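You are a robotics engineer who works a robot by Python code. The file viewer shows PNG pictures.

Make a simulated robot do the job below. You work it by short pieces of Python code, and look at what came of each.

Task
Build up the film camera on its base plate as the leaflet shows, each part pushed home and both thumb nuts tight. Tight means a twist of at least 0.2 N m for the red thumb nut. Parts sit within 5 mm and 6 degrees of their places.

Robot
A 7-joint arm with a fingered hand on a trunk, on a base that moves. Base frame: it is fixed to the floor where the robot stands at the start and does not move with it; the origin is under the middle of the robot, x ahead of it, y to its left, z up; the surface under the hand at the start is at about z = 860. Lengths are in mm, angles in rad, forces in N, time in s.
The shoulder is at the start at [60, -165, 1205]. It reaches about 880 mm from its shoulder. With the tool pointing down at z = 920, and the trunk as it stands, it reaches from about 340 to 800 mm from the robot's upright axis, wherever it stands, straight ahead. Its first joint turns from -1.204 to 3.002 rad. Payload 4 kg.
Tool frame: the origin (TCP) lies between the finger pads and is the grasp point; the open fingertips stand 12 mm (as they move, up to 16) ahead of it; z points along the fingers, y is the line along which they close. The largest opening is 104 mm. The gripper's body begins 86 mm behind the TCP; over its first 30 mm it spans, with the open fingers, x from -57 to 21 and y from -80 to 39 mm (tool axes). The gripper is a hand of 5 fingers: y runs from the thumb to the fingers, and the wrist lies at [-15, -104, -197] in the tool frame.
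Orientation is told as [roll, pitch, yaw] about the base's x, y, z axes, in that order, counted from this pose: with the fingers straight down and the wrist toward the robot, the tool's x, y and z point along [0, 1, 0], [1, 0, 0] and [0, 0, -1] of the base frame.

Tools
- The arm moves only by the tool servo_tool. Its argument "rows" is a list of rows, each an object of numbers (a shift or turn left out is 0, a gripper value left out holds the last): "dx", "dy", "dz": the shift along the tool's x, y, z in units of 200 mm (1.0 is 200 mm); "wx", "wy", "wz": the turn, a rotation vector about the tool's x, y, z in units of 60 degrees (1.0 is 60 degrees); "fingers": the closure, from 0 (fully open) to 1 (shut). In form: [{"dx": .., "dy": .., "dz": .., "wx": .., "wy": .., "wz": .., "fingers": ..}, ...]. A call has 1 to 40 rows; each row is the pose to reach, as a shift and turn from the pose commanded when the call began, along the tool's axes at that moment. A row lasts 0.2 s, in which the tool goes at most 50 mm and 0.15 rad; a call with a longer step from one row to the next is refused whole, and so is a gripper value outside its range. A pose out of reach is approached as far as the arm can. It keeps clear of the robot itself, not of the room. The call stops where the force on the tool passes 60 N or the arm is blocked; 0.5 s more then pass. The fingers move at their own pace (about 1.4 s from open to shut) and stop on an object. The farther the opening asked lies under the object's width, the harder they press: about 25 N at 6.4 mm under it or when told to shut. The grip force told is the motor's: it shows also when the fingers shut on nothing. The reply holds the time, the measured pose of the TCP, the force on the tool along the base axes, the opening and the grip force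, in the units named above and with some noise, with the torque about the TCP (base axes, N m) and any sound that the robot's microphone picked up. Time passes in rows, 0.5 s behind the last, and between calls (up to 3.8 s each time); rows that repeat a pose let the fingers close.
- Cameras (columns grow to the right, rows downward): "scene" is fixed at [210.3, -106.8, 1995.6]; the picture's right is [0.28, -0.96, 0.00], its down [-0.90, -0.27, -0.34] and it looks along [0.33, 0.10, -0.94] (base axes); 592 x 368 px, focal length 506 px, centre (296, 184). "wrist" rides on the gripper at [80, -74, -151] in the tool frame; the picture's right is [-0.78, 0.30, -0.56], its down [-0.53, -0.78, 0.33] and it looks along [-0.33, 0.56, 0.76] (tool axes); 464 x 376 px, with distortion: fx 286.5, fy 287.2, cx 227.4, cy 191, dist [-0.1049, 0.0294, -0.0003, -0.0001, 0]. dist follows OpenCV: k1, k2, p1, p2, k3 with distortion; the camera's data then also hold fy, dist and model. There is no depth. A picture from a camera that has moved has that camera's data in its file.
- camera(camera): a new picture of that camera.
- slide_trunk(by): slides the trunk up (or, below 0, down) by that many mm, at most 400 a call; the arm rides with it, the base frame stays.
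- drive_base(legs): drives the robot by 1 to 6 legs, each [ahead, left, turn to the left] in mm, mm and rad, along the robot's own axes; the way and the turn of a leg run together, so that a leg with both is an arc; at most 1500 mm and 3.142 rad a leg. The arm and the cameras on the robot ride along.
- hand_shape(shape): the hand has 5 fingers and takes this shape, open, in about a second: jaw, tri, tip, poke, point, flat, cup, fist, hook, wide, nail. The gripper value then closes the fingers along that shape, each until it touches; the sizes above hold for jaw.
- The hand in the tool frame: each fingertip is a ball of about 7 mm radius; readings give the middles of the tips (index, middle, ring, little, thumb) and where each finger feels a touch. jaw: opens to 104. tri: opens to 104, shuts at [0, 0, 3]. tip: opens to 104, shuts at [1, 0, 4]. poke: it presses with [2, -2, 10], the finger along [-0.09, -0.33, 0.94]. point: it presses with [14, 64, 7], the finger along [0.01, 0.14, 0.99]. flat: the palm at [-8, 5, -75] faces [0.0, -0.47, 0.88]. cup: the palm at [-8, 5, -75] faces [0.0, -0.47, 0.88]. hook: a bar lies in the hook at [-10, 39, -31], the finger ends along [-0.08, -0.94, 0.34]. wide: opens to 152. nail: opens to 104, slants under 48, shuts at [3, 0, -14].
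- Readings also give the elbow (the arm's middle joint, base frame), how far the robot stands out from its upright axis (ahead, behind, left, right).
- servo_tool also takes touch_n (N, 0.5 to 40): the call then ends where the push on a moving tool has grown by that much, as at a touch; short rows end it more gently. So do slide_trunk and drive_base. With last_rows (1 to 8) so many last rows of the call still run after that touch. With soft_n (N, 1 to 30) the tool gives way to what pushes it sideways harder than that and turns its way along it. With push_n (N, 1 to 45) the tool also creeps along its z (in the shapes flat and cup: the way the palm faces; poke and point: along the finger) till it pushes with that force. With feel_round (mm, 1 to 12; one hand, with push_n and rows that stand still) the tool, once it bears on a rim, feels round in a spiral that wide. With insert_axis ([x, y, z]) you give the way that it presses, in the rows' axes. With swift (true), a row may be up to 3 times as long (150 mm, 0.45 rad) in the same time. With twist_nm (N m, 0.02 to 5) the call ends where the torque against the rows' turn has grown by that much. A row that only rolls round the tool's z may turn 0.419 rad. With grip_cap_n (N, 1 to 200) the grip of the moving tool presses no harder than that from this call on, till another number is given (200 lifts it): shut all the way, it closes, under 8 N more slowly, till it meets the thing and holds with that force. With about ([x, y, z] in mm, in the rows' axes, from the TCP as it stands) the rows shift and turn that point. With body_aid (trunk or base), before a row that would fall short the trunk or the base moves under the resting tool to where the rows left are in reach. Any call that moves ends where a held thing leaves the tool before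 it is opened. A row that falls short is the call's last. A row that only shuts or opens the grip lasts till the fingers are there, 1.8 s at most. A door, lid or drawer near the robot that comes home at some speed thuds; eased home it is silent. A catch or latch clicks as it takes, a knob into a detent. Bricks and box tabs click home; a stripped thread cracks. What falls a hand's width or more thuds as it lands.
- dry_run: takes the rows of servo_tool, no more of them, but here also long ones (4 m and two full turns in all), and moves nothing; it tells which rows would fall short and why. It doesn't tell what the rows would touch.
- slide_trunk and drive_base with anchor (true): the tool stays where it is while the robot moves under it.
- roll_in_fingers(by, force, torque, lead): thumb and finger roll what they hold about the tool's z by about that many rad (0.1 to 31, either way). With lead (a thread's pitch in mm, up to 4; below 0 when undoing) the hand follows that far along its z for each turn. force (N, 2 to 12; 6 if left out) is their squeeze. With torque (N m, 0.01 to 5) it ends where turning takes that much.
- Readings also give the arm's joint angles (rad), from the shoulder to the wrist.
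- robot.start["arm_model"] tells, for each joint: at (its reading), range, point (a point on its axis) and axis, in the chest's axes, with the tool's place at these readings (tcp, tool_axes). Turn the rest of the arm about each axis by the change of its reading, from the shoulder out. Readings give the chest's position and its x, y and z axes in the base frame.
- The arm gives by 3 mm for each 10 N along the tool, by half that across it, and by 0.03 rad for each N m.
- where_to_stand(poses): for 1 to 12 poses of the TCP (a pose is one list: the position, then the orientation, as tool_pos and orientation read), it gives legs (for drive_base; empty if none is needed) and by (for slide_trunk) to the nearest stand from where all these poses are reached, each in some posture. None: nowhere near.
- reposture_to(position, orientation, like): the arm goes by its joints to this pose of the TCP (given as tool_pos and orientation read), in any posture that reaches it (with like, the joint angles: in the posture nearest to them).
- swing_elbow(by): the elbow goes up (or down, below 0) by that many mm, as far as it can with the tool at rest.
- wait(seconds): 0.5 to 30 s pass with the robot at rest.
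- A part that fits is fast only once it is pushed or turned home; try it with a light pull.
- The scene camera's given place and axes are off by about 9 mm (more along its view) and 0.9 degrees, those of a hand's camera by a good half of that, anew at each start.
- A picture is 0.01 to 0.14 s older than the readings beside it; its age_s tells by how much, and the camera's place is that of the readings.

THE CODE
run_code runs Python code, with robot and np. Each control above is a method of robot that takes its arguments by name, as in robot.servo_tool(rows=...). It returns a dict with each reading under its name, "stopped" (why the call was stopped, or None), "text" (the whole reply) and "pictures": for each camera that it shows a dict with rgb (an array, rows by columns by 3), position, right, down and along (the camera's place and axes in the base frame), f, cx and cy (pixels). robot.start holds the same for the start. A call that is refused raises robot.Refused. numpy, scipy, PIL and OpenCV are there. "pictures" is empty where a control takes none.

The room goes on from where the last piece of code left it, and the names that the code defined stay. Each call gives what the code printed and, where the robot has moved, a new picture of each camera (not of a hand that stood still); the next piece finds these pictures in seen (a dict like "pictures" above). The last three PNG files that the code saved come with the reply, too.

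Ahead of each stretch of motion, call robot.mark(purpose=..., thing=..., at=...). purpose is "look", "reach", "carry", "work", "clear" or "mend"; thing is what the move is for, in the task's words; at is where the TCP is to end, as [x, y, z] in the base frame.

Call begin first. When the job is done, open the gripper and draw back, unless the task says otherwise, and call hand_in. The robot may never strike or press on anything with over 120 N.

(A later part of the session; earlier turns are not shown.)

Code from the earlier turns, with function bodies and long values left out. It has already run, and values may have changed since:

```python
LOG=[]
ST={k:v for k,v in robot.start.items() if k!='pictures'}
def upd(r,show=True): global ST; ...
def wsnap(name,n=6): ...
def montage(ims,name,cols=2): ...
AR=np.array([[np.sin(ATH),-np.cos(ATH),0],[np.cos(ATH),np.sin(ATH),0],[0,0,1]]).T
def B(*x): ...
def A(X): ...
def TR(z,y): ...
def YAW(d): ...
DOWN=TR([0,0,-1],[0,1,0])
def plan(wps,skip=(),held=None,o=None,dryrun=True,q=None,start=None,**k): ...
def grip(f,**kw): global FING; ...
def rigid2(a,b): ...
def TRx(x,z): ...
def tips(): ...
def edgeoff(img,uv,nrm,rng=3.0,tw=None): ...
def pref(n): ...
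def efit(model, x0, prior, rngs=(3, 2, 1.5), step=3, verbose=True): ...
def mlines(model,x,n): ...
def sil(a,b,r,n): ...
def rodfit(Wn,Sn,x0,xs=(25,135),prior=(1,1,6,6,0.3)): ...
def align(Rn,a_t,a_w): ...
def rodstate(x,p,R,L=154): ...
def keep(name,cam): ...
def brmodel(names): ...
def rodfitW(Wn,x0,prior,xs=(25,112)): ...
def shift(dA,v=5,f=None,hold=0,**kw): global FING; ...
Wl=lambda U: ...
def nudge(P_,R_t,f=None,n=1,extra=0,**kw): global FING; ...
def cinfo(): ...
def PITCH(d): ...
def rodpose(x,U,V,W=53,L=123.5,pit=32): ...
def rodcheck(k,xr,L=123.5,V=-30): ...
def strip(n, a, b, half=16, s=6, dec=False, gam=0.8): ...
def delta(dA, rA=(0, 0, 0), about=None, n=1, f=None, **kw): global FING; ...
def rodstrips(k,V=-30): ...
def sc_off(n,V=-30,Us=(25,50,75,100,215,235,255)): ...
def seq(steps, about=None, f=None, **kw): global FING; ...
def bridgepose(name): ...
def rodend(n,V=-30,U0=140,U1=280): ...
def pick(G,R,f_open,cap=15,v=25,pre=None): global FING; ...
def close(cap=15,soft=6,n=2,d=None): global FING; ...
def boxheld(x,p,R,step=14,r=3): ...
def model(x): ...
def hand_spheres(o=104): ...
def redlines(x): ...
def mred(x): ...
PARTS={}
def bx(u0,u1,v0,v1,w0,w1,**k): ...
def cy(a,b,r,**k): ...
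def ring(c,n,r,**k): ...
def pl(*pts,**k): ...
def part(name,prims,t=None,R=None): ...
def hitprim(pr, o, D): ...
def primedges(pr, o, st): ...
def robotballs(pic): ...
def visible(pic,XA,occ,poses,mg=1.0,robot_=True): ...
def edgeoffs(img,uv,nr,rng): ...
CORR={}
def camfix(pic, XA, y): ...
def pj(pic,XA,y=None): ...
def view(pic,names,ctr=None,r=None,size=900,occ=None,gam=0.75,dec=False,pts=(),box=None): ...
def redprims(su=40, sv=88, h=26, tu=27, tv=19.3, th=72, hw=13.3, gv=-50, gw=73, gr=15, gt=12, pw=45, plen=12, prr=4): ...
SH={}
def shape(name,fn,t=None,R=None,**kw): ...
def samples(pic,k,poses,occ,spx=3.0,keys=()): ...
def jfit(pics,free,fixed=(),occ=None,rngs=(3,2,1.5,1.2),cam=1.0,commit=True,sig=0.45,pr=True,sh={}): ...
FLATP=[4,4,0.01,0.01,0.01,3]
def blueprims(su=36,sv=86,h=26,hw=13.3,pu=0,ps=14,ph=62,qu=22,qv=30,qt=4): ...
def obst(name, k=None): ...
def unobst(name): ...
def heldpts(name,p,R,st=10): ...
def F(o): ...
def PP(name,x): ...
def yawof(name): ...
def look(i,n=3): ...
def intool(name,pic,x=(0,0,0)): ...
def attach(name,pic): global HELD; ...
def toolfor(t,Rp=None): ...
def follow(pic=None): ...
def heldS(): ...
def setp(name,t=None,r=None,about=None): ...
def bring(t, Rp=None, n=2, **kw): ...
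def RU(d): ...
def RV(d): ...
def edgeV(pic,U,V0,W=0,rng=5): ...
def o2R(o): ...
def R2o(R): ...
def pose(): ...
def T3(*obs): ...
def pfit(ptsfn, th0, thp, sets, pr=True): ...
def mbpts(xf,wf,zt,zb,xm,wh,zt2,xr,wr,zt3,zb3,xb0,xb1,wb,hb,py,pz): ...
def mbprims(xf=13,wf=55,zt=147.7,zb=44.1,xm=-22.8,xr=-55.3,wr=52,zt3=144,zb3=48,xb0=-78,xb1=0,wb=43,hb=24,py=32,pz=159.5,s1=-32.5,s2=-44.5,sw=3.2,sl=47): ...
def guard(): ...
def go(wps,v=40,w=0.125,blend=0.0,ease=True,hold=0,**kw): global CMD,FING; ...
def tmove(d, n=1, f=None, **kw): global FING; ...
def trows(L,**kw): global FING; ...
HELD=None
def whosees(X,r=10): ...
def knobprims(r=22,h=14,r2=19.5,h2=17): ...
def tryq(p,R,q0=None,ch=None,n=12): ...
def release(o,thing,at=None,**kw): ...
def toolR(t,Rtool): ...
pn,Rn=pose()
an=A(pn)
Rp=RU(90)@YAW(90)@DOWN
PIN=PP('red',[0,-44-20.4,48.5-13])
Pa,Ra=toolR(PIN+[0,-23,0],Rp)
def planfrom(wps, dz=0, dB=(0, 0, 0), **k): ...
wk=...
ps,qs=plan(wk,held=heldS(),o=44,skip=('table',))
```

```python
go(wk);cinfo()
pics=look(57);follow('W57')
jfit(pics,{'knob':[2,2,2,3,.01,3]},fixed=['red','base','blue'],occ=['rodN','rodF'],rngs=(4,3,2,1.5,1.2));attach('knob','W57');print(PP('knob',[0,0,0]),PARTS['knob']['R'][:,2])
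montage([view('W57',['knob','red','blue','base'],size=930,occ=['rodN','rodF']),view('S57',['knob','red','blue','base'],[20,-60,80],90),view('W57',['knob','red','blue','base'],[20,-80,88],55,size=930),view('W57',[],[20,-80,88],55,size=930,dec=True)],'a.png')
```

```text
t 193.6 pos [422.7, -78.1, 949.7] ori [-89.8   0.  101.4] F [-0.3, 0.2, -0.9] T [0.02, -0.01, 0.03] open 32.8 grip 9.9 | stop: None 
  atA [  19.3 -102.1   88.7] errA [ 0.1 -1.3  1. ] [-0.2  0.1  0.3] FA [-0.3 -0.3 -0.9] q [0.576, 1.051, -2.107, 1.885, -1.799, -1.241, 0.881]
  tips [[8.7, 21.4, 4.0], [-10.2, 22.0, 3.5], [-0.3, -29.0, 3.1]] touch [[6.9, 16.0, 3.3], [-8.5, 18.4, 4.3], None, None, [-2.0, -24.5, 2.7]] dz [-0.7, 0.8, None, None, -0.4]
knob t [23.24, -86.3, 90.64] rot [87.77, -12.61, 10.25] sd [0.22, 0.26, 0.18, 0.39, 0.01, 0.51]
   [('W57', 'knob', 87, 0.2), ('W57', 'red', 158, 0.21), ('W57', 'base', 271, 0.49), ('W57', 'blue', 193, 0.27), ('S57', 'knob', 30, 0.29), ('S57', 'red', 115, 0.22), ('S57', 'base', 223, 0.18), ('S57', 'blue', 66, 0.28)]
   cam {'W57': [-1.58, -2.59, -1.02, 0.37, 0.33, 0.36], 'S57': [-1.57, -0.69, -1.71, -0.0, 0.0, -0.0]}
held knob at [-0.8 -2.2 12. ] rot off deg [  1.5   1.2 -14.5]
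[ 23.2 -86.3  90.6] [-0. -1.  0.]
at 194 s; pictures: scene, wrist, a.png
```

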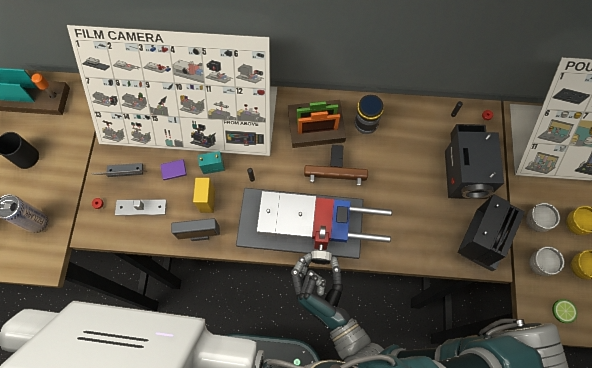

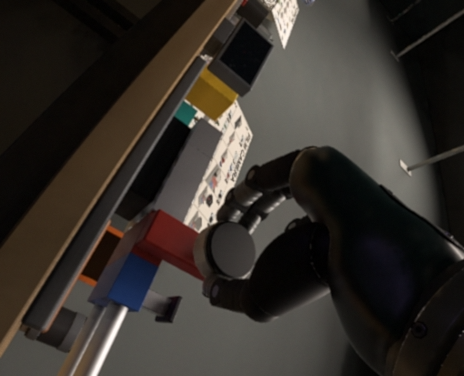

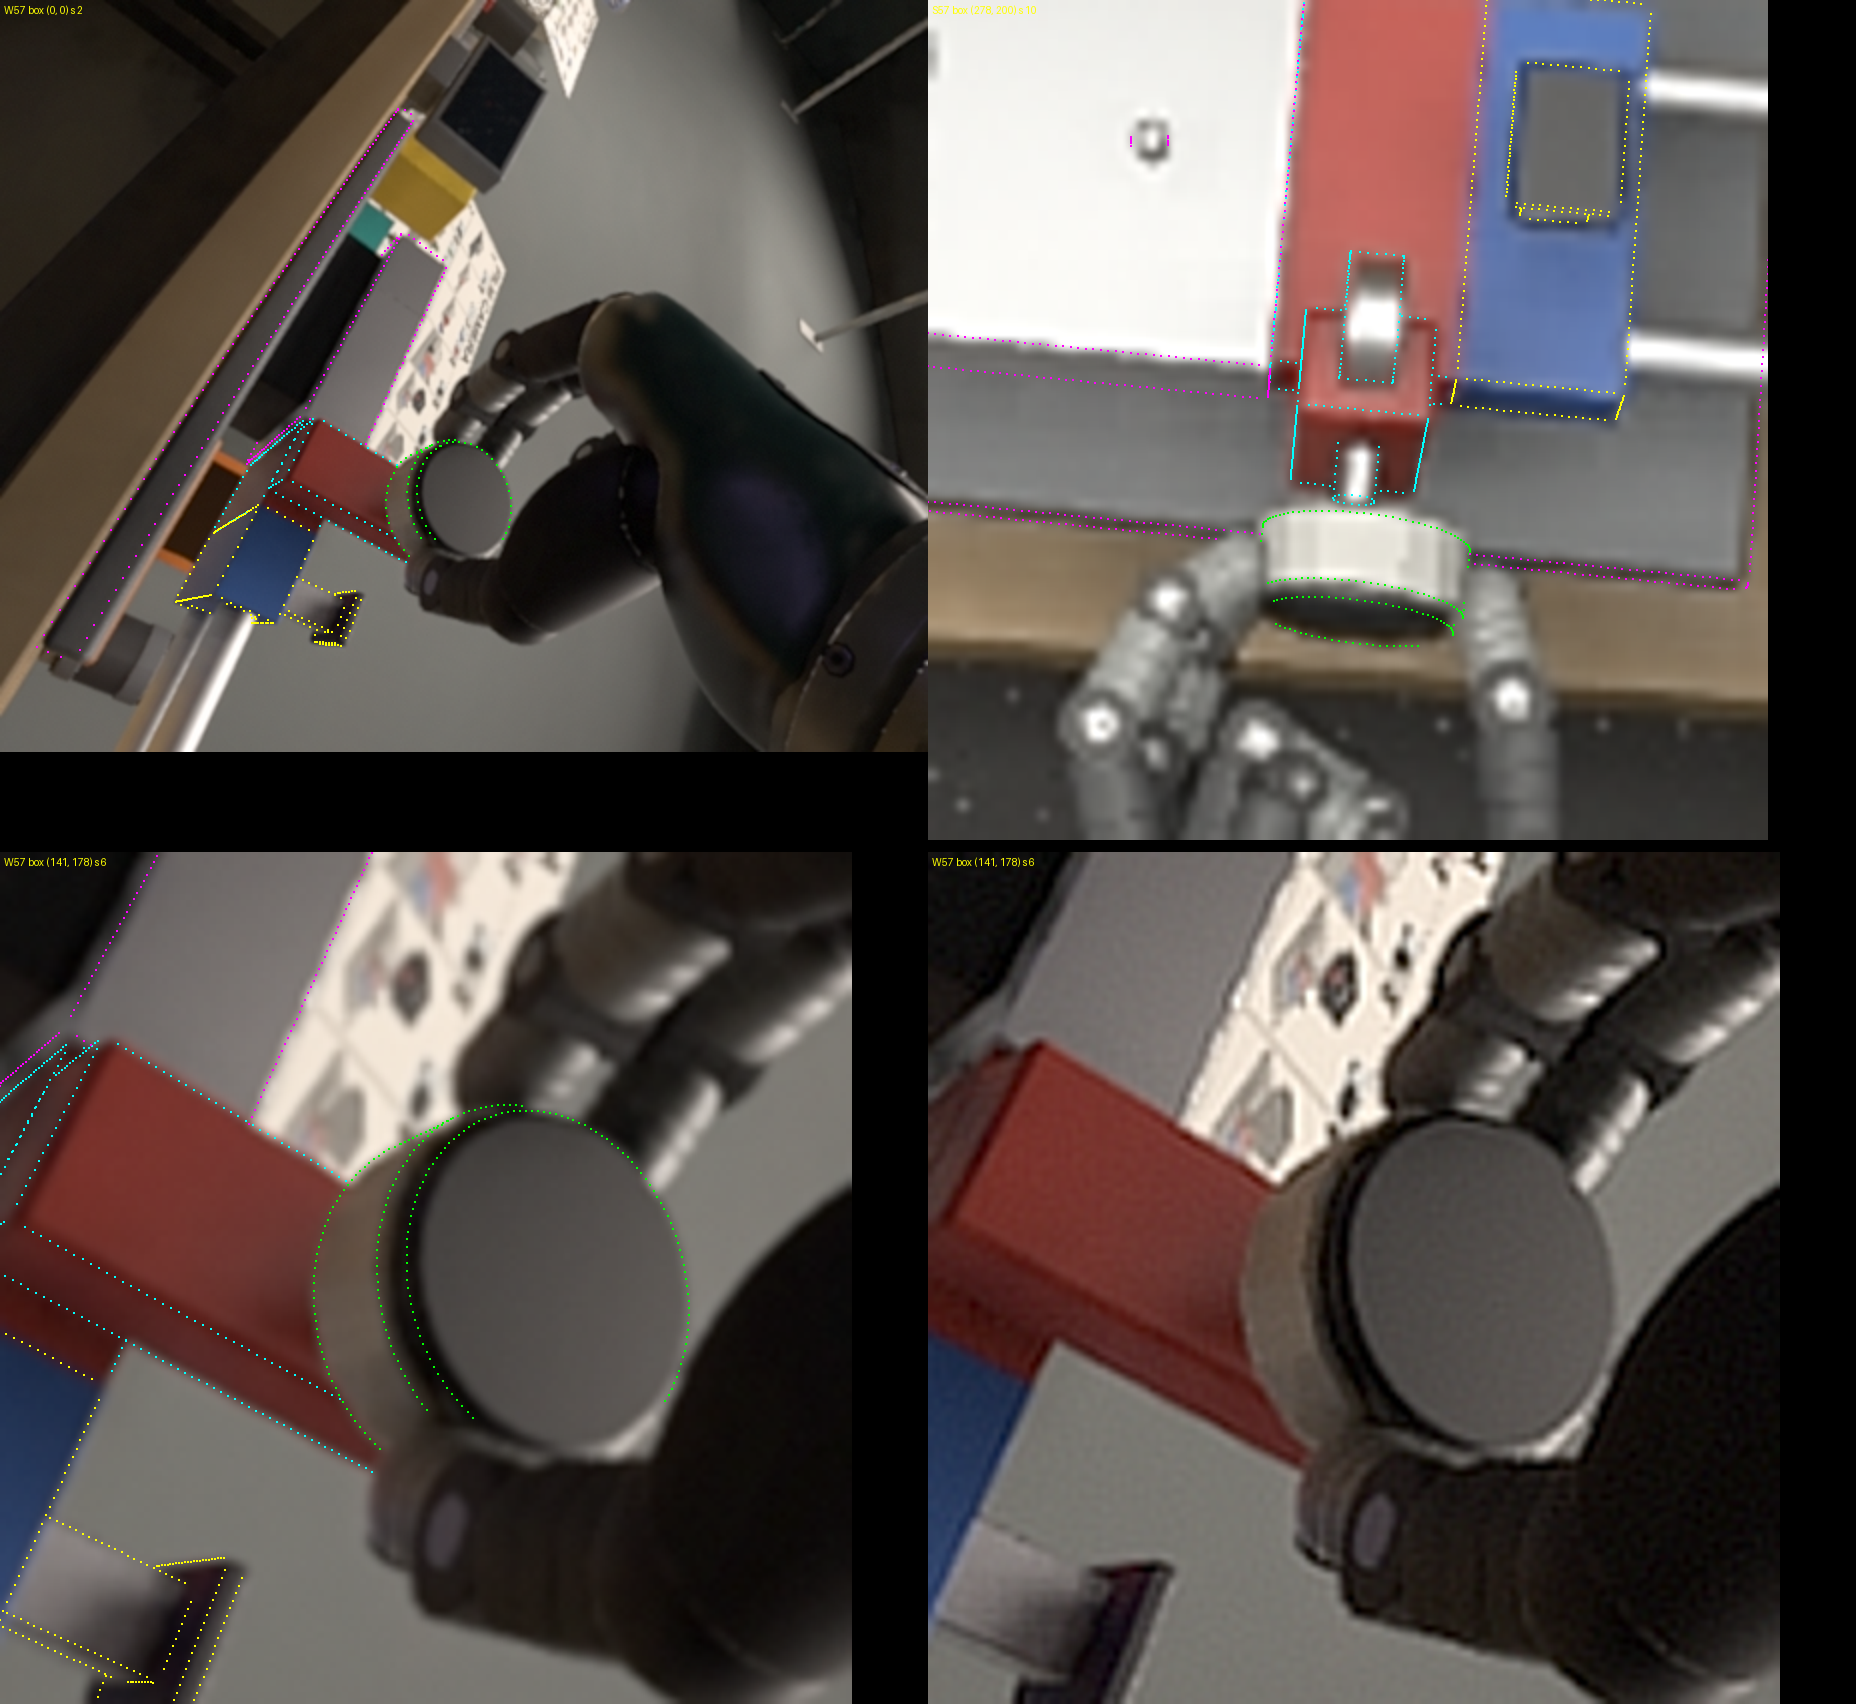

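```python
sv_=(PARTS['red']['t'].copy(),PARTS['red']['R'].copy());sh0=dict(SH['red'][1])
ims=[]
for n,t,r_ in [('W43',[198.99,0.48,51.84],[7.28,-0.48,2.01]),('W44',[192.74,0.4,52.76],[-0.49,0.48,-1.51]),('W46',[60.14,-0.81,53.43],[0.11,0.11,0.79]),('W53',[20.34,-0.17,53],[-.13,.4,-.28]),('W41',[172.06,162.16,13],[0,0,1.25])]:
    setp('red',t,r_);SH['red'][1].update(sh0);PARTS['red']['prims']=redprims(**sh0)
    jfit([n],{'red':[1,1,1,.5,.5,.5]},sh={'red':dict(pw=2,plen=2,prr=1,th=1,tv=1)},rngs=(2,1.5,1.2),cam=1)
    ims.append(view(n,['red'],PP('red',[0,-68,35]),28,size=600,dec=True))
montage(ims,'a.png',3)
PARTS['red']['t'],PARTS['red']['R']=sv_;SH['red'][1].update(sh0);PARTS['red']['prims']=redprims(**sh0)
```

```text
red t [198.61, 0.97, 51.63] rot [7.23, -0.16, 2.18] sd [0.72, 0.71, 0.69, 0.18, 0.2, 0.2]
  shape red {'pw': (48.8, 0.6), 'plen': (13.7, 0.3), 'prr': (4.8, 0.3), 'th': (73.1, 0.2), 'tv': (21.2, 0.1)}
   [('W43', 'red', 259, 0.12)]
   cam {'W43': [-0.24, 0.32, -0.14, 0.04, 0.08, 0.03]}
red t [192.7, 0.91, 52.19] rot [-0.6, 0.25, -1.55] sd [0.72, 0.72, 0.68, 0.18, 0.2, 0.2]
  shape red {'pw': (48.7, 0.5), 'plen': (13.8, 0.3), 'prr': (4.8, 0.3), 'th': (72.8, 0.2), 'tv': (21.3, 0.1)}
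   [('W44', 'red', 270, 0.14)]
   cam {'W44': [-0.03, 0.33, -0.37, 0.02, -0.06, -0.03]}
red t [59.69, -0.69, 53.4] rot [-0.04, 0.01, 0.78] sd [0.72, 0.72, 0.68, 0.18, 0.2, 0.2]
  shape red {'pw': (48.7, 0.6), 'plen': (13.7, 0.3), 'prr': (4.9, 0.3), 'th': (73.0, 0.2), 'tv': (21.1, 0.1)}
   [('W46', 'red', 258, 0.14)]
   cam {'W46': [-0.29, 0.08, -0.02, -0.01, 0.04, 0.01]}
red t [20.17, -0.87, 52.73] rot [0.14, 0.64, -0.11] sd [0.71, 0.7, 0.66, 0.18, 0.19, 0.19]
  shape red {'pw': (48.5, 0.7), 'plen': (13.6, 0.3), 'prr': (4.9, 0.2), 'th': (71.7, 0.3), 'tv': (20.0, 0.1)}
   [('W53', 'red', 320, 0.16)]
   cam {'W53': [-0.11, -0.45, -0.17, -0.06, 0.07, 0.01]}
red t [171.83, 163.26, 12.39] rot [-0.19, -0.16, 1.56] sd [0.72, 0.71, 0.68, 0.18, 0.2, 0.21]
  shape red {'pw': (48.3, 0.5), 'plen': (13.6, 0.3), 'prr': (4.8, 0.3), 'th': (73.0, 0.2), 'tv': (21.4, 0.1)}
   [('W41', 'red', 297, 0.21)]
   cam {'W41': [-0.15, 0.7, -0.39, 0.06, -0.03, -0.0]}
at 194 s; pictures: a.png
```

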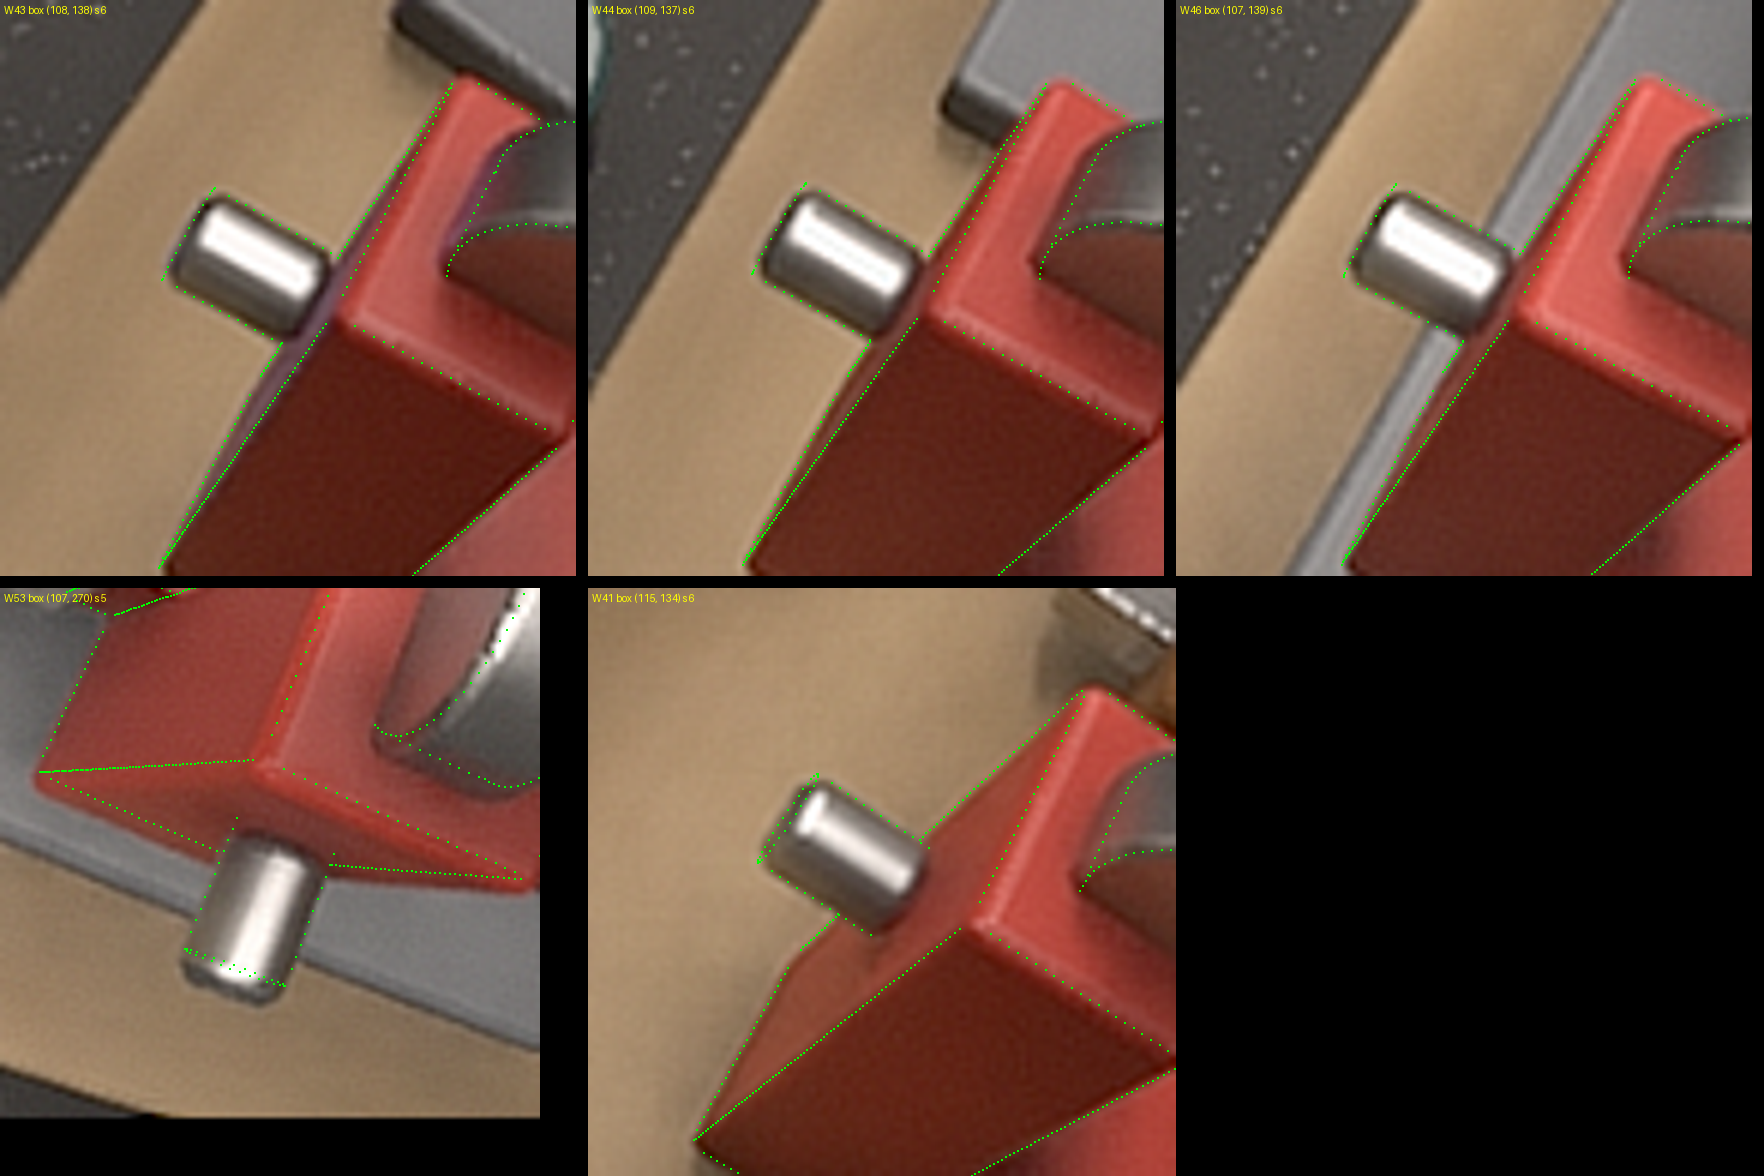

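```python
def reshape(name,**kw): SH[name][1].update(kw);PARTS[name]['prims']=SH[name][0](**SH[name][1])
reshape('red',tv=21.5,th=73,tu=27.5,pw=48.7,plen=14,prr=5);reshape('blue',qv=33,qu=24,qt=4.5,ph=60.5)
def baseprims(u0=-170,u1=110,pv=70,pt=10,bu=-120,bv=46,w0=38,w1=67.7,p1=-30.4,p2=-100.3,pr_=4,ph=78):
    return [bx(u0,u1,-pv,pv,0,pt),bx(bu,0,-bv,bv,w0,w1),bx(-110,-10,-30,30,pt,w0,noedge=1),cy([p1,0,w1],[p1,0,ph],pr_,ends='b',wt=.5),cy([p2,0,w1],[p2,0,ph],pr_,ends='b',wt=.5)]
shape('base',baseprims,[0,0,0],0)
for n in('W53','W57','S57'): CORR.pop(n,None)
jfit(['W53','W57','S57'],{'red':[1,1,1,.5,.5,.5],'blue':[1,1,1,.5,.5,.5]},fixed=['base'],occ=['rodN','rodF','knob'],sh={'base':dict(u0=2,u1=2,pv=1,pt=2,bu=1,bv=1,w0=2,p1=1,p2=1,pr_=1,ph=2),'blue':dict(qv=2,qu=2,qt=1,ph=1,h=1),'red':dict(h=1)})
jfit(['W57','S57'],{'knob':[2,2,2,3,.01,3]},fixed=['red','base','blue'],occ=['rodN','rodF']);attach('knob','W57')
PIN=PP('red',[0,-65.5,35.7]);print(PIN,PP('knob',[0,0,0]),np.round(PARTS['knob']['R'][:,2],3))
montage([view('W57',['knob','red','blue','base'],size=930,occ=['rodN','rodF']),view('S57',['knob','red','blue','base'],[20,-60,80],60),view('W53',['red','blue','base'],size=930)],'a.png')
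```

```text
red t [20.44, 0.6, 52.86] rot [-0.29, 0.44, -0.53] sd [0.1, 0.13, 0.13, 0.1, 0.11, 0.09]
blue t [58.56, -0.13, 52.61] rot [-0.11, -0.45, 0.34] sd [0.12, 0.14, 0.14, 0.13, 0.13, 0.14]
  shape base {'u0': (-166.8, 0.3), 'u1': (109.9, 0.2), 'pv': (69.3, 0.1), 'pt': (11.2, 0.1), 'bu': (-119.7, 0.2), 'bv': (45.9, 0.1), 'w0': (36.7, 0.1), 'p1': (-29.9, 0.2), 'p2': (-99.9, 0.3), 'pr_': (3.9, 0.1), 'ph': (78.5, 0.4)}
  shape blue {'qv': (32.7, 0.3), 'qu': (23.0, 0.2), 'qt': (4.5, 0.2), 'ph': (62.1, 0.2), 'h': (25.4, 0.2)}
  shape red {'h': (23.9, 0.3)}
   [('W53', 'red', 185, 0.18), ('W53', 'blue', 124, 0.16), ('W53', 'base', 299, 0.13), ('W57', 'red', 138, 0.2), ('W57', 'blue', 176, 0.21), ('W57', 'base', 301, 0.12), ('S57', 'red', 117, 0.25), ('S57', 'blue', 74, 0.25), ('S57', 'base', 248, 0.17)]
   cam {'W53': [-0.54, -1.59, -0.25, 0.1, 0.0, -0.01], 'W57': [-1.0, -2.92, -0.63, 0.29, -0.02, 0.24], 'S57': [-1.84, -0.97, -1.17, -0.0, 0.0, -0.0]}
knob t [23.04, -86.37, 90.91] rot [87.86, -12.82, 10.04] sd [0.22, 0.25, 0.18, 0.39, 0.01, 0.51]
   [('W57', 'knob', 85, 0.19), ('W57', 'red', 141, 0.21), ('W57', 'base', 301, 0.12), ('W57', 'blue', 174, 0.22), ('S57', 'knob', 30, 0.3), ('S57', 'red', 117, 0.25), ('S57', 'base', 248, 0.17), ('S57', 'blue', 74, 0.25)]
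   cam {'W57': [-0.98, -2.85, -0.67, 0.3, -0.02, 0.26], 'S57': [-1.85, -0.94, -1.23, -0.0, 0.0, -0.0]}
held knob at [-0.8 -2.4 11.9] rot off deg [  1.9   1.1 -14.9]
[ 20.1 -64.7  88.9] [ 23.  -86.4  90.9] [-0. -1.  0.]
at 194 s; pictures: a.png
```

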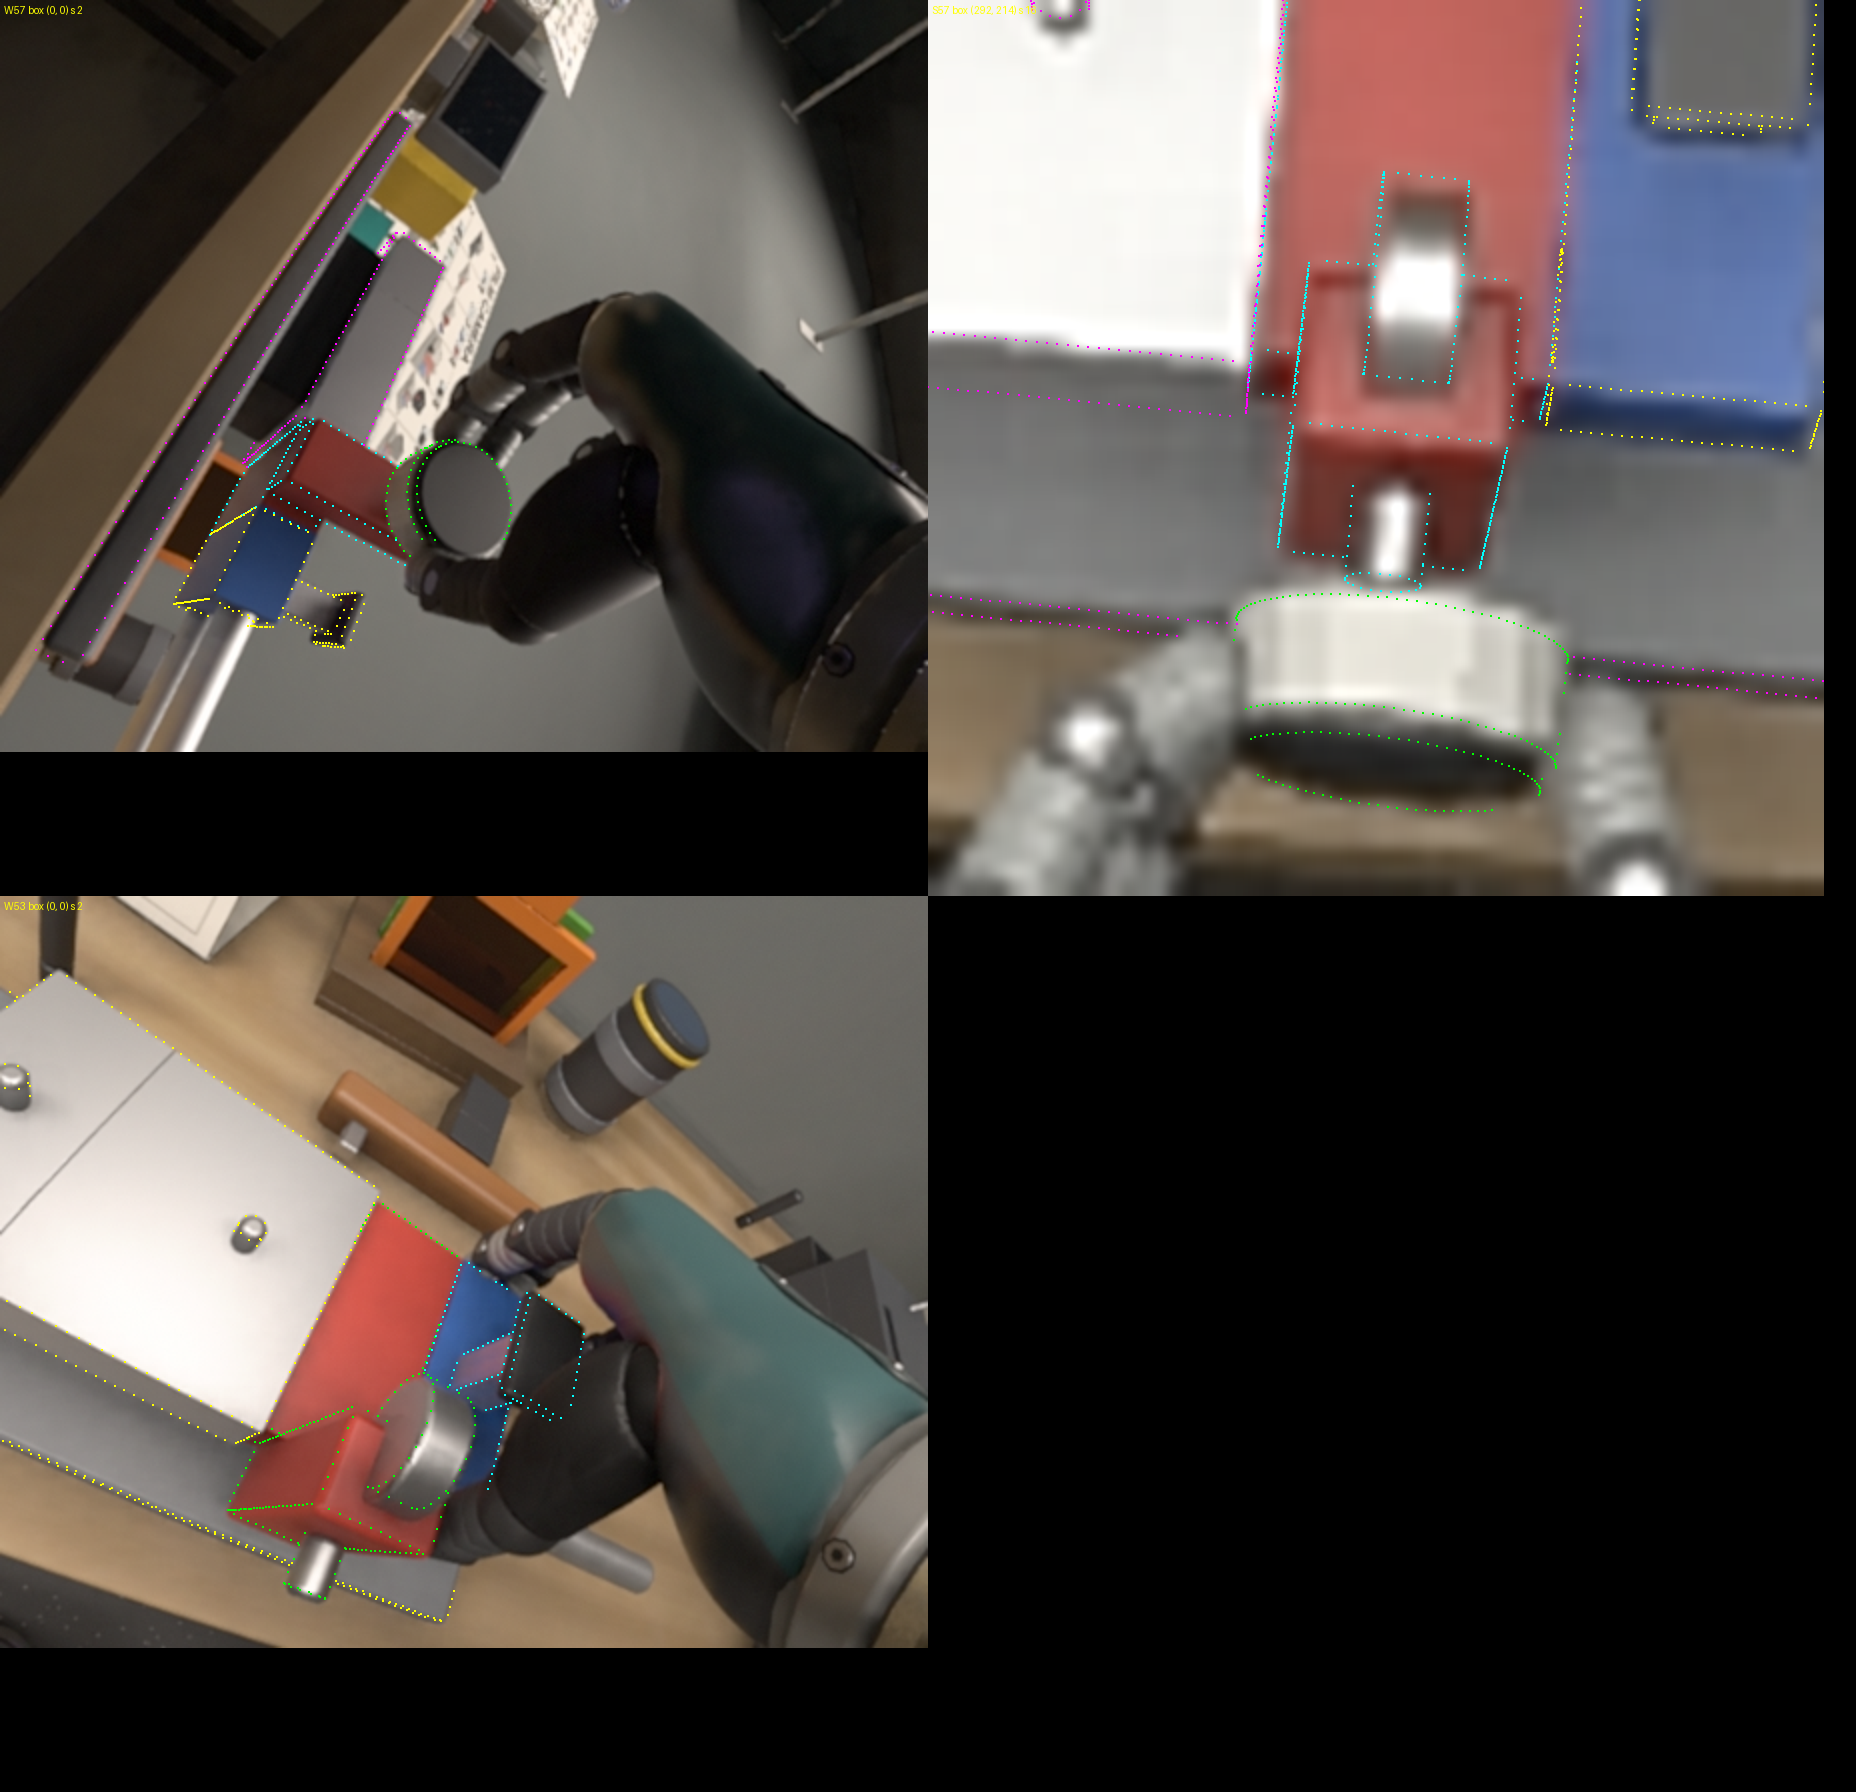

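```python
np.set_printoptions(precision=2,suppress=True)
ax=PARTS['knob']['R'][:,2];r_=np.degrees(np.cross(ax,[0,-1,0]))*0.6;print(ax,r_)
c=PARTS['knob']['t'];d0=np.array([PIN[0]-c[0],0,PIN[2]-0.3-c[2]])
robot.mark(purpose='work',thing='focus knob',at=(pose()[0]+AR@(d0+[0,21,0])).round().tolist())
r=seq([(d0+[0,v,0],r_) for v in(2,5,8,11,15,19,23,27)],about=c,touch_n=6);cinfo();print(ST['text'][-200:])
pics=look(58,2);follow('W58')
jfit(pics,{'knob':[2,2,2,3,.01,3]},fixed=['red','base','blue'],occ=['rodN','rodF']);attach('knob','W58')
montage([view('W58',['knob','red','blue','base'],[20,-80,88],55,size=930),view('S58',['knob','red','blue','base'],[20,-60,80],60)],'a.png')
```

```text
[-0.03 -1.    0.02] [0.82 0.   1.18]
t 195.8 pos [441.4, -73.5, 948.3] ori [-91.04  -0.23 102.22] F [-3.0, -2.8, 0.2] T [0.02, -0.04, -0.09] open 33.4 grip 13.6 | stop: stopped in row 8: the force on the tool changed by as much as was asked; the commanded pose now lies on the row's line, as far along as the tool got {'heard': 'snap', 'stopped in row 8': "the force on the tool changed by as much as was asked; the commanded pose now lies on the row's line, as far along as the tool got"}
  moved [-0.64 19.98 -3.73] [1.04 0.21 0.68] nowA [ 18.26 -82.01  86.72] FA [ 2.17 -3.48  0.2 ] TA [0.04, 0.01, -0.09]
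  tips [[7.4, 19.8, 3.6], [-9.0, 22.5, 2.6], [-0.3, -29.0, 3.1]] touch [[7.0, 15.6, 3.6], [-8.2, 16.8, 3.3], None, None, [-1.8, -24.4, 2.7]] dz [0.0, 0.7, None, None, -0.4]
]]
heard: snap
stops so far: 1, the hardest at 64 N
stopped in row 8: the force on the tool changed by as much as was asked; the commanded pose now lies on the row's line, as far along as the tool got
knob t [20.68, -68.73, 89.38] rot [90.12, -11.97, 10.69] sd [0.22, 0.23, 0.19, 0.51, 0.01, 0.55]
   [('W58', 'knob', 74, 0.24), ('W58', 'red', 147, 0.28), ('W58', 'base', 492, 0.3), ('W58', 'blue', 211, 0.29), ('S58', 'knob', 34, 0.16), ('S58', 'red', 91, 0.15), ('S58', 'base', 235, 0.16), ('S58', 'blue', 73, 0.23)]
   cam {'W58': [-0.87, -2.15, -0.02, -0.24, -0.04, -0.19], 'S58': [-1.9, -0.84, -1.35, -0.0, 0.0, -0.0]}
held knob at [-1.67 -2.27 11.78] rot off deg [  1.85   0.6  -14.89]
at 196 s; pictures: scene, wrist, a.png
```

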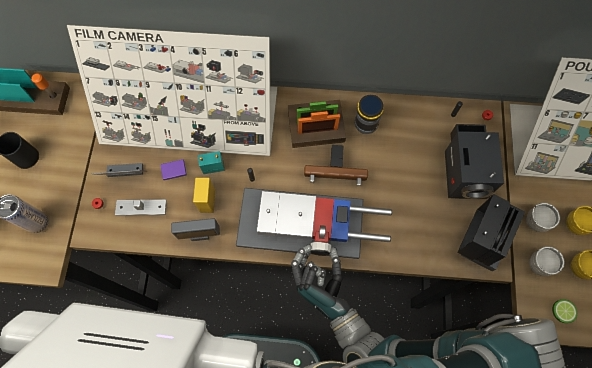

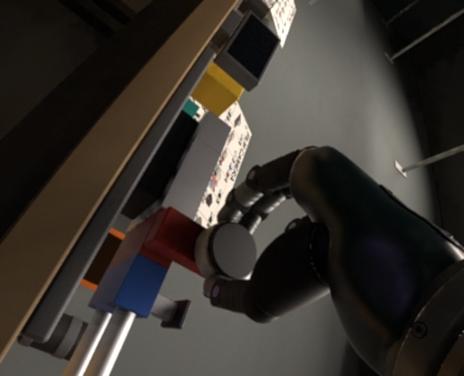

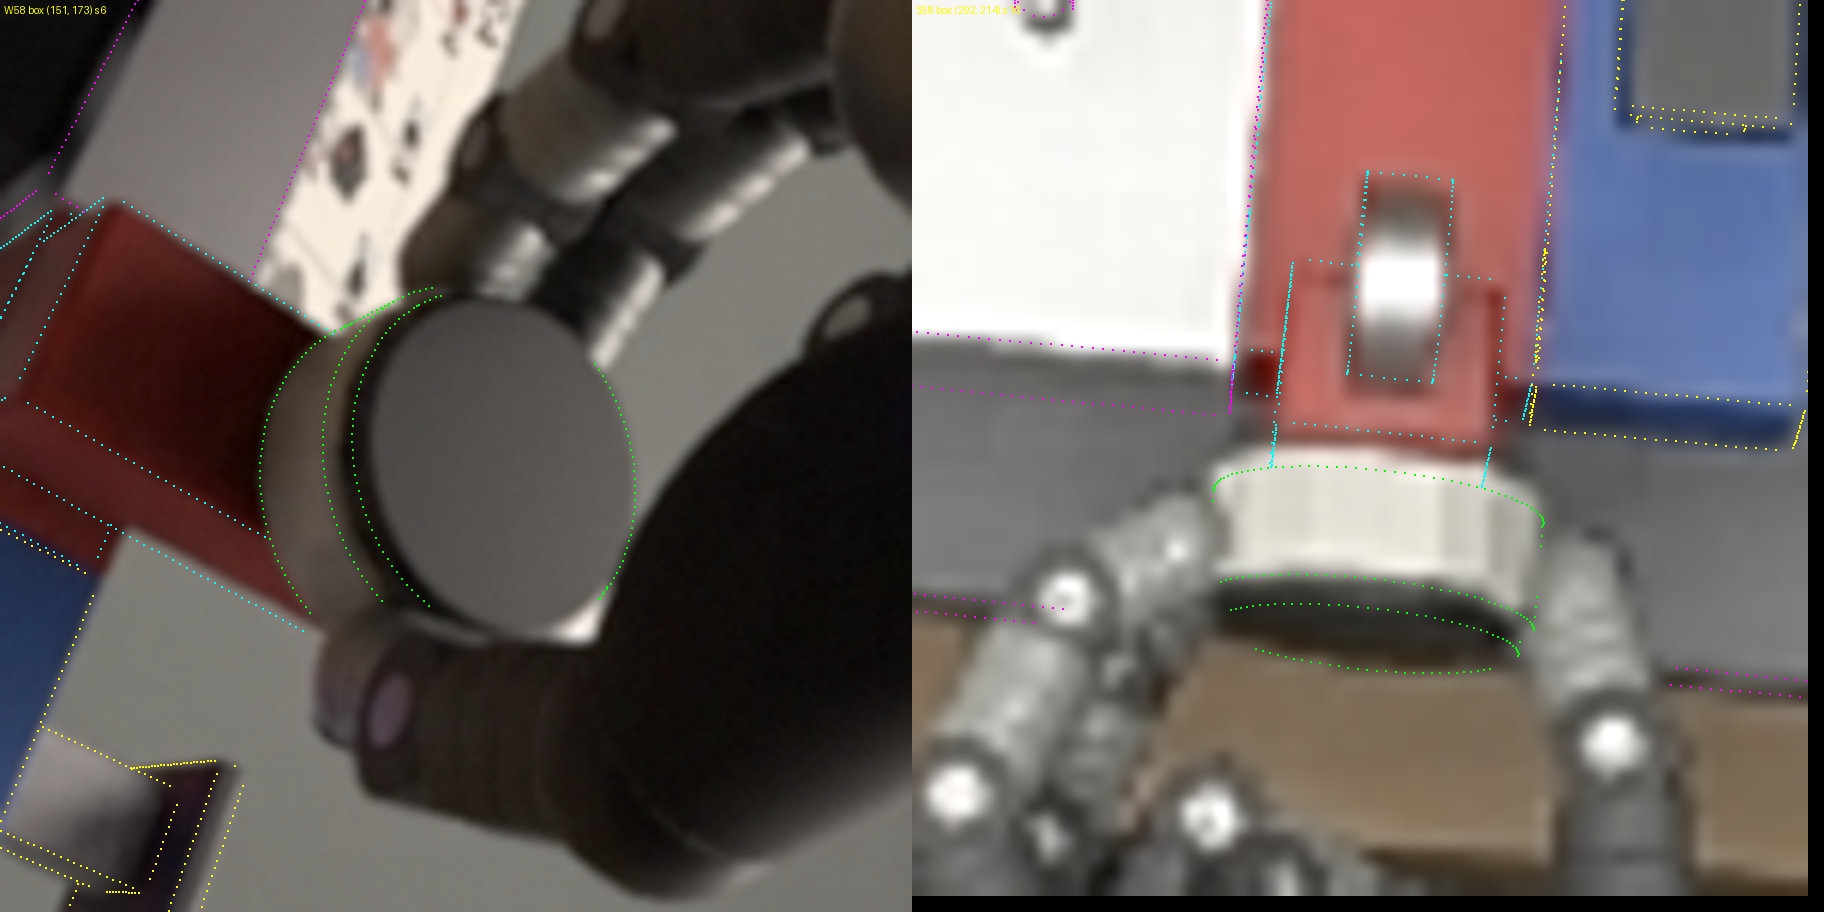

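```python
print([(l['t'],l['heard']) for l in LOG if l.get('heard')])
def bodyprims(L=120,w=88,h=106,mz=65,mr=35,ml=10,mi=26,hl=36,hw=66,h0=30,h1=78,ht=4,sx1=-15,sx2=-105,sy=22,sh=20,sr=3,cx=-60,cy_=-28,cl=40,cw=11):
    # origin: bottom centre of the front face, x toward the lens
    P=[bx(-L,0,-w/2,w/2,0,h),cy([0,0,mz],[ml,0,mz],mr,wt=.4),ring([ml,0,mz],[1,0,0],mi,wt=.5),bx(-L-hl,-L,-hw/2,hw/2,h0,h1)]
    P+=[pl([-L,-hw/2+ht,h1],[-L-hl+ht,-hw/2+ht,h1],[-L-hl+ht,hw/2-ht,h1],[-L,hw/2-ht,h1])]
    P+=[cy([x,sy,h],[x,sy,h+sh],sr,ends='',wt=.4) for x in(sx1,sx2)]
    P+=[pl([cx-cl/2,cy_-cw/2,h],[cx+cl/2,cy_-cw/2,h],[cx+cl/2,cy_+cw/2,h],[cx-cl/2,cy_+cw/2,h],[cx-cl/2,cy_-cw/2,h])]
    return P
def bodypts(L,w,h,hl,hw,h0,h1,sx1,sx2,sy,sh,cx,cy_,cl,cw):
    return {'FTn':(0,-w/2,h),'FTf':(0,w/2,h),'RTn':(-L,-w/2,h),'RTf':(-L,w/2,h),'FBn':(0,-w/2,0),'RBn':(-L,-w/2,0),'HTn':(-L-hl,-hw/2,h1),'HTf':(-L-hl,hw/2,h1),'HBn':(-L-hl,-hw/2,h0),
     's1':(sx1,sy,h),'s2':(sx2,sy,h),'c1':(cx-cl/2,cy_-cw/2,h),'c2':(cx-cl/2,cy_+cw/2,h),'c3':(cx+cl/2,cy_+cw/2,h),'c4':(cx+cl/2,cy_-cw/2,h),'s1t':(sx1,sy,h+sh),'s2t':(sx2,sy,h+sh)}
z=(0,0)
obs=[('W32',z,4,{'FTn':(905,608),'RTn':(430,245),'RTf':(648,65),'FBn':(700,775),'RBn':(335,522),'HTn':(263,236),'HTf':(435,102),'HBn':(238,362),'c1':(622,350),'c2':(641,327),'c3':(796,450),'c4':(781,474)}),
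('W47',z,4,{'FTn':(455,1013),'FTf':(872,820),'RTf':(610,306),'RTn':(135,298),'FBn':(285,1130),'RBn':(68,633),'c1':(289,510),'c2':(354,502),'c3':(458,725),'c4':(393,744),'s1':(732,800),'s2':(524,374),'s1t':(797,745),'s2t':(566,295)}),
('W33',z,4,{'FTn':(1052,473),'FBn':(776,704),'RBn':(357,405),'HTn':(277,22),'HBn':(246,207),'c1':(722,157),'c2':(741,130),'c3':(924,284),'c4':(908,311)})]
th0=dict(L=120,w=88,h=106,hl=36,hw=66,h0=30,h1=78,sx1=-15,sx2=-105,sy=22,sh=20,cx=-60,cy_=-28,cl=40,cw=11)
th,out=pfit(bodypts,th0,10,[([351,96,0],YAW(-86.4),[5,5,.01,.01,.01,3],obs)])
shape('body',bodyprims,*out[0],**th)
jfit(['W32','W33','W47','W48','S40','W0'],{'body':FLATP},occ=[],sh={'body':dict(L=1,w=1,h=1,mz=4,mr=3,ml=3,mi=3,hl=2,hw=2,h0=2,h1=2,ht=2,sx1=2,sx2=2,sy=2,cx=1,cy_=1,cl=1,cw=1)},rngs=(4,3,2,1.5,1.2))
montage([view('W32',['body'],box=(40,0,280,210),size=960,gam=.6),view('W48',['body'],box=(0,40,240,260),size=960,gam=.6),view('S40',['body'],[345,170,60],110,gam=.6),view('W0',['body'],[345,150,60],110,gam=.6)],'a.png')
```

```text
[(195.8, 'snap')]
{'L': (119.3, 0.4), 'w': (89.6, 0.6), 'h': (107.6, 0.4), 'hl': (38.6, 0.5), 'hw': (65.2, 1.2), 'h0': (19.8, 1.0), 'h1': (66.9, 0.7), 'sx1': (-14.0, 0.6), 'sx2': (-103.3, 0.6), 'sy': (16.3, 0.6), 'sh': (21.6, 0.7), 'cx': (-59.5, 0.3), 'cy_': (-30.8, 0.3), 'cl': (40.4, 0.3), 'cw': (10.5, 0.3)}
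 t [351.98  94.97   0.  ] yaw -85.9 z [-0.  0.  1.] tilt 0.0
 big res [(('W32', 'FTn'), [1.7, 0.3]), (('W32', 'RTn'), [1.0, -0.7]), (('W32', 'RTf'), [-0.6, -1.1]), (('W32', 'FBn'), [1.3, -0.3]), (('W32', 'HTn'), [1.5, -2.1]), (('W32', 'HBn'), [1.6, -0.8]), (('W32', 'c2'), [1.8, -1.4]), (('W32', 'c3'), [1.3, -1.9]), (('W47', 'FTn'), [-0.6, -1.1]), (('W47', 'RTn'), [0.7, 0.9]), (('W47', 's2'), [-1.0, -0.3]), (('W33', 'FTn'), [0.4, 2.4]), (('W33', 'RBn'), [-1.8, 0.9]), (('W33', 'HBn'), [-0.9, 0.3]), (('W33', 'c1'), [-1.9, -0.2]), (('W33', 'c3'), [-1.3, -0.1]), (('W33', 'c4'), [-1.7, 0.6])]
body t [350.69, 94.79, -0.0] rot [0.0, -0.0, -85.97] sd [0.45, 0.44, 0.01, 0.01, 0.01, 0.08]
  shape body {'L': (119.0, 0.1), 'w': (88.9, 0.1), 'h': (108.6, 0.2), 'mz': (68.8, 0.3), 'mr': (32.6, 0.2), 'ml': (11.3, 0.1), 'mi': (23.4, 0.4), 'hl': (38.5, 0.1), 'hw': (66.9, 0.2), 'h0': (19.6, 0.3), 'h1': (68.7, 0.2), 'ht': (4.8, 0.1), 'sx1': (-15.5, 0.2), 'sx2': (-104.8, 0.4), 'sy': (16.7, 0.5), 'cx': (-59.3, 0.1), 'cy_': (-30.7, 0.1), 'cl': (40.7, 0.2), 'cw': (10.7, 0.1)}
   [('W32', 'body', 321, 0.1), ('W33', 'body', 282, 0.09), ('W47', 'body', 506, 0.12), ('W48', 'body', 474, 0.13), ('S40', 'body', 225, 0.11), ('W0', 'body', 172, 0.12)]
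   cam {'W32': [-0.72, 0.69, -1.32, 0.08, -0.13, 0.07], 'W33': [0.66, 0.02, -0.66, 0.05, -0.15, 0.0], 'W47': [0.28, -0.09, 0.88, -0.03, 0.02, -0.08], 'W48': [0.51, -0.47, -0.13, 0.04, -0.03, -0.1], 'S40': [-1.74, -0.08, 0.76, 0.0, 0.0, 0.0], 'W0': [-0.28, -0.14, -0.22, 0.0, 0.02, 0.24]}
at 196 s; pictures: a.png
```

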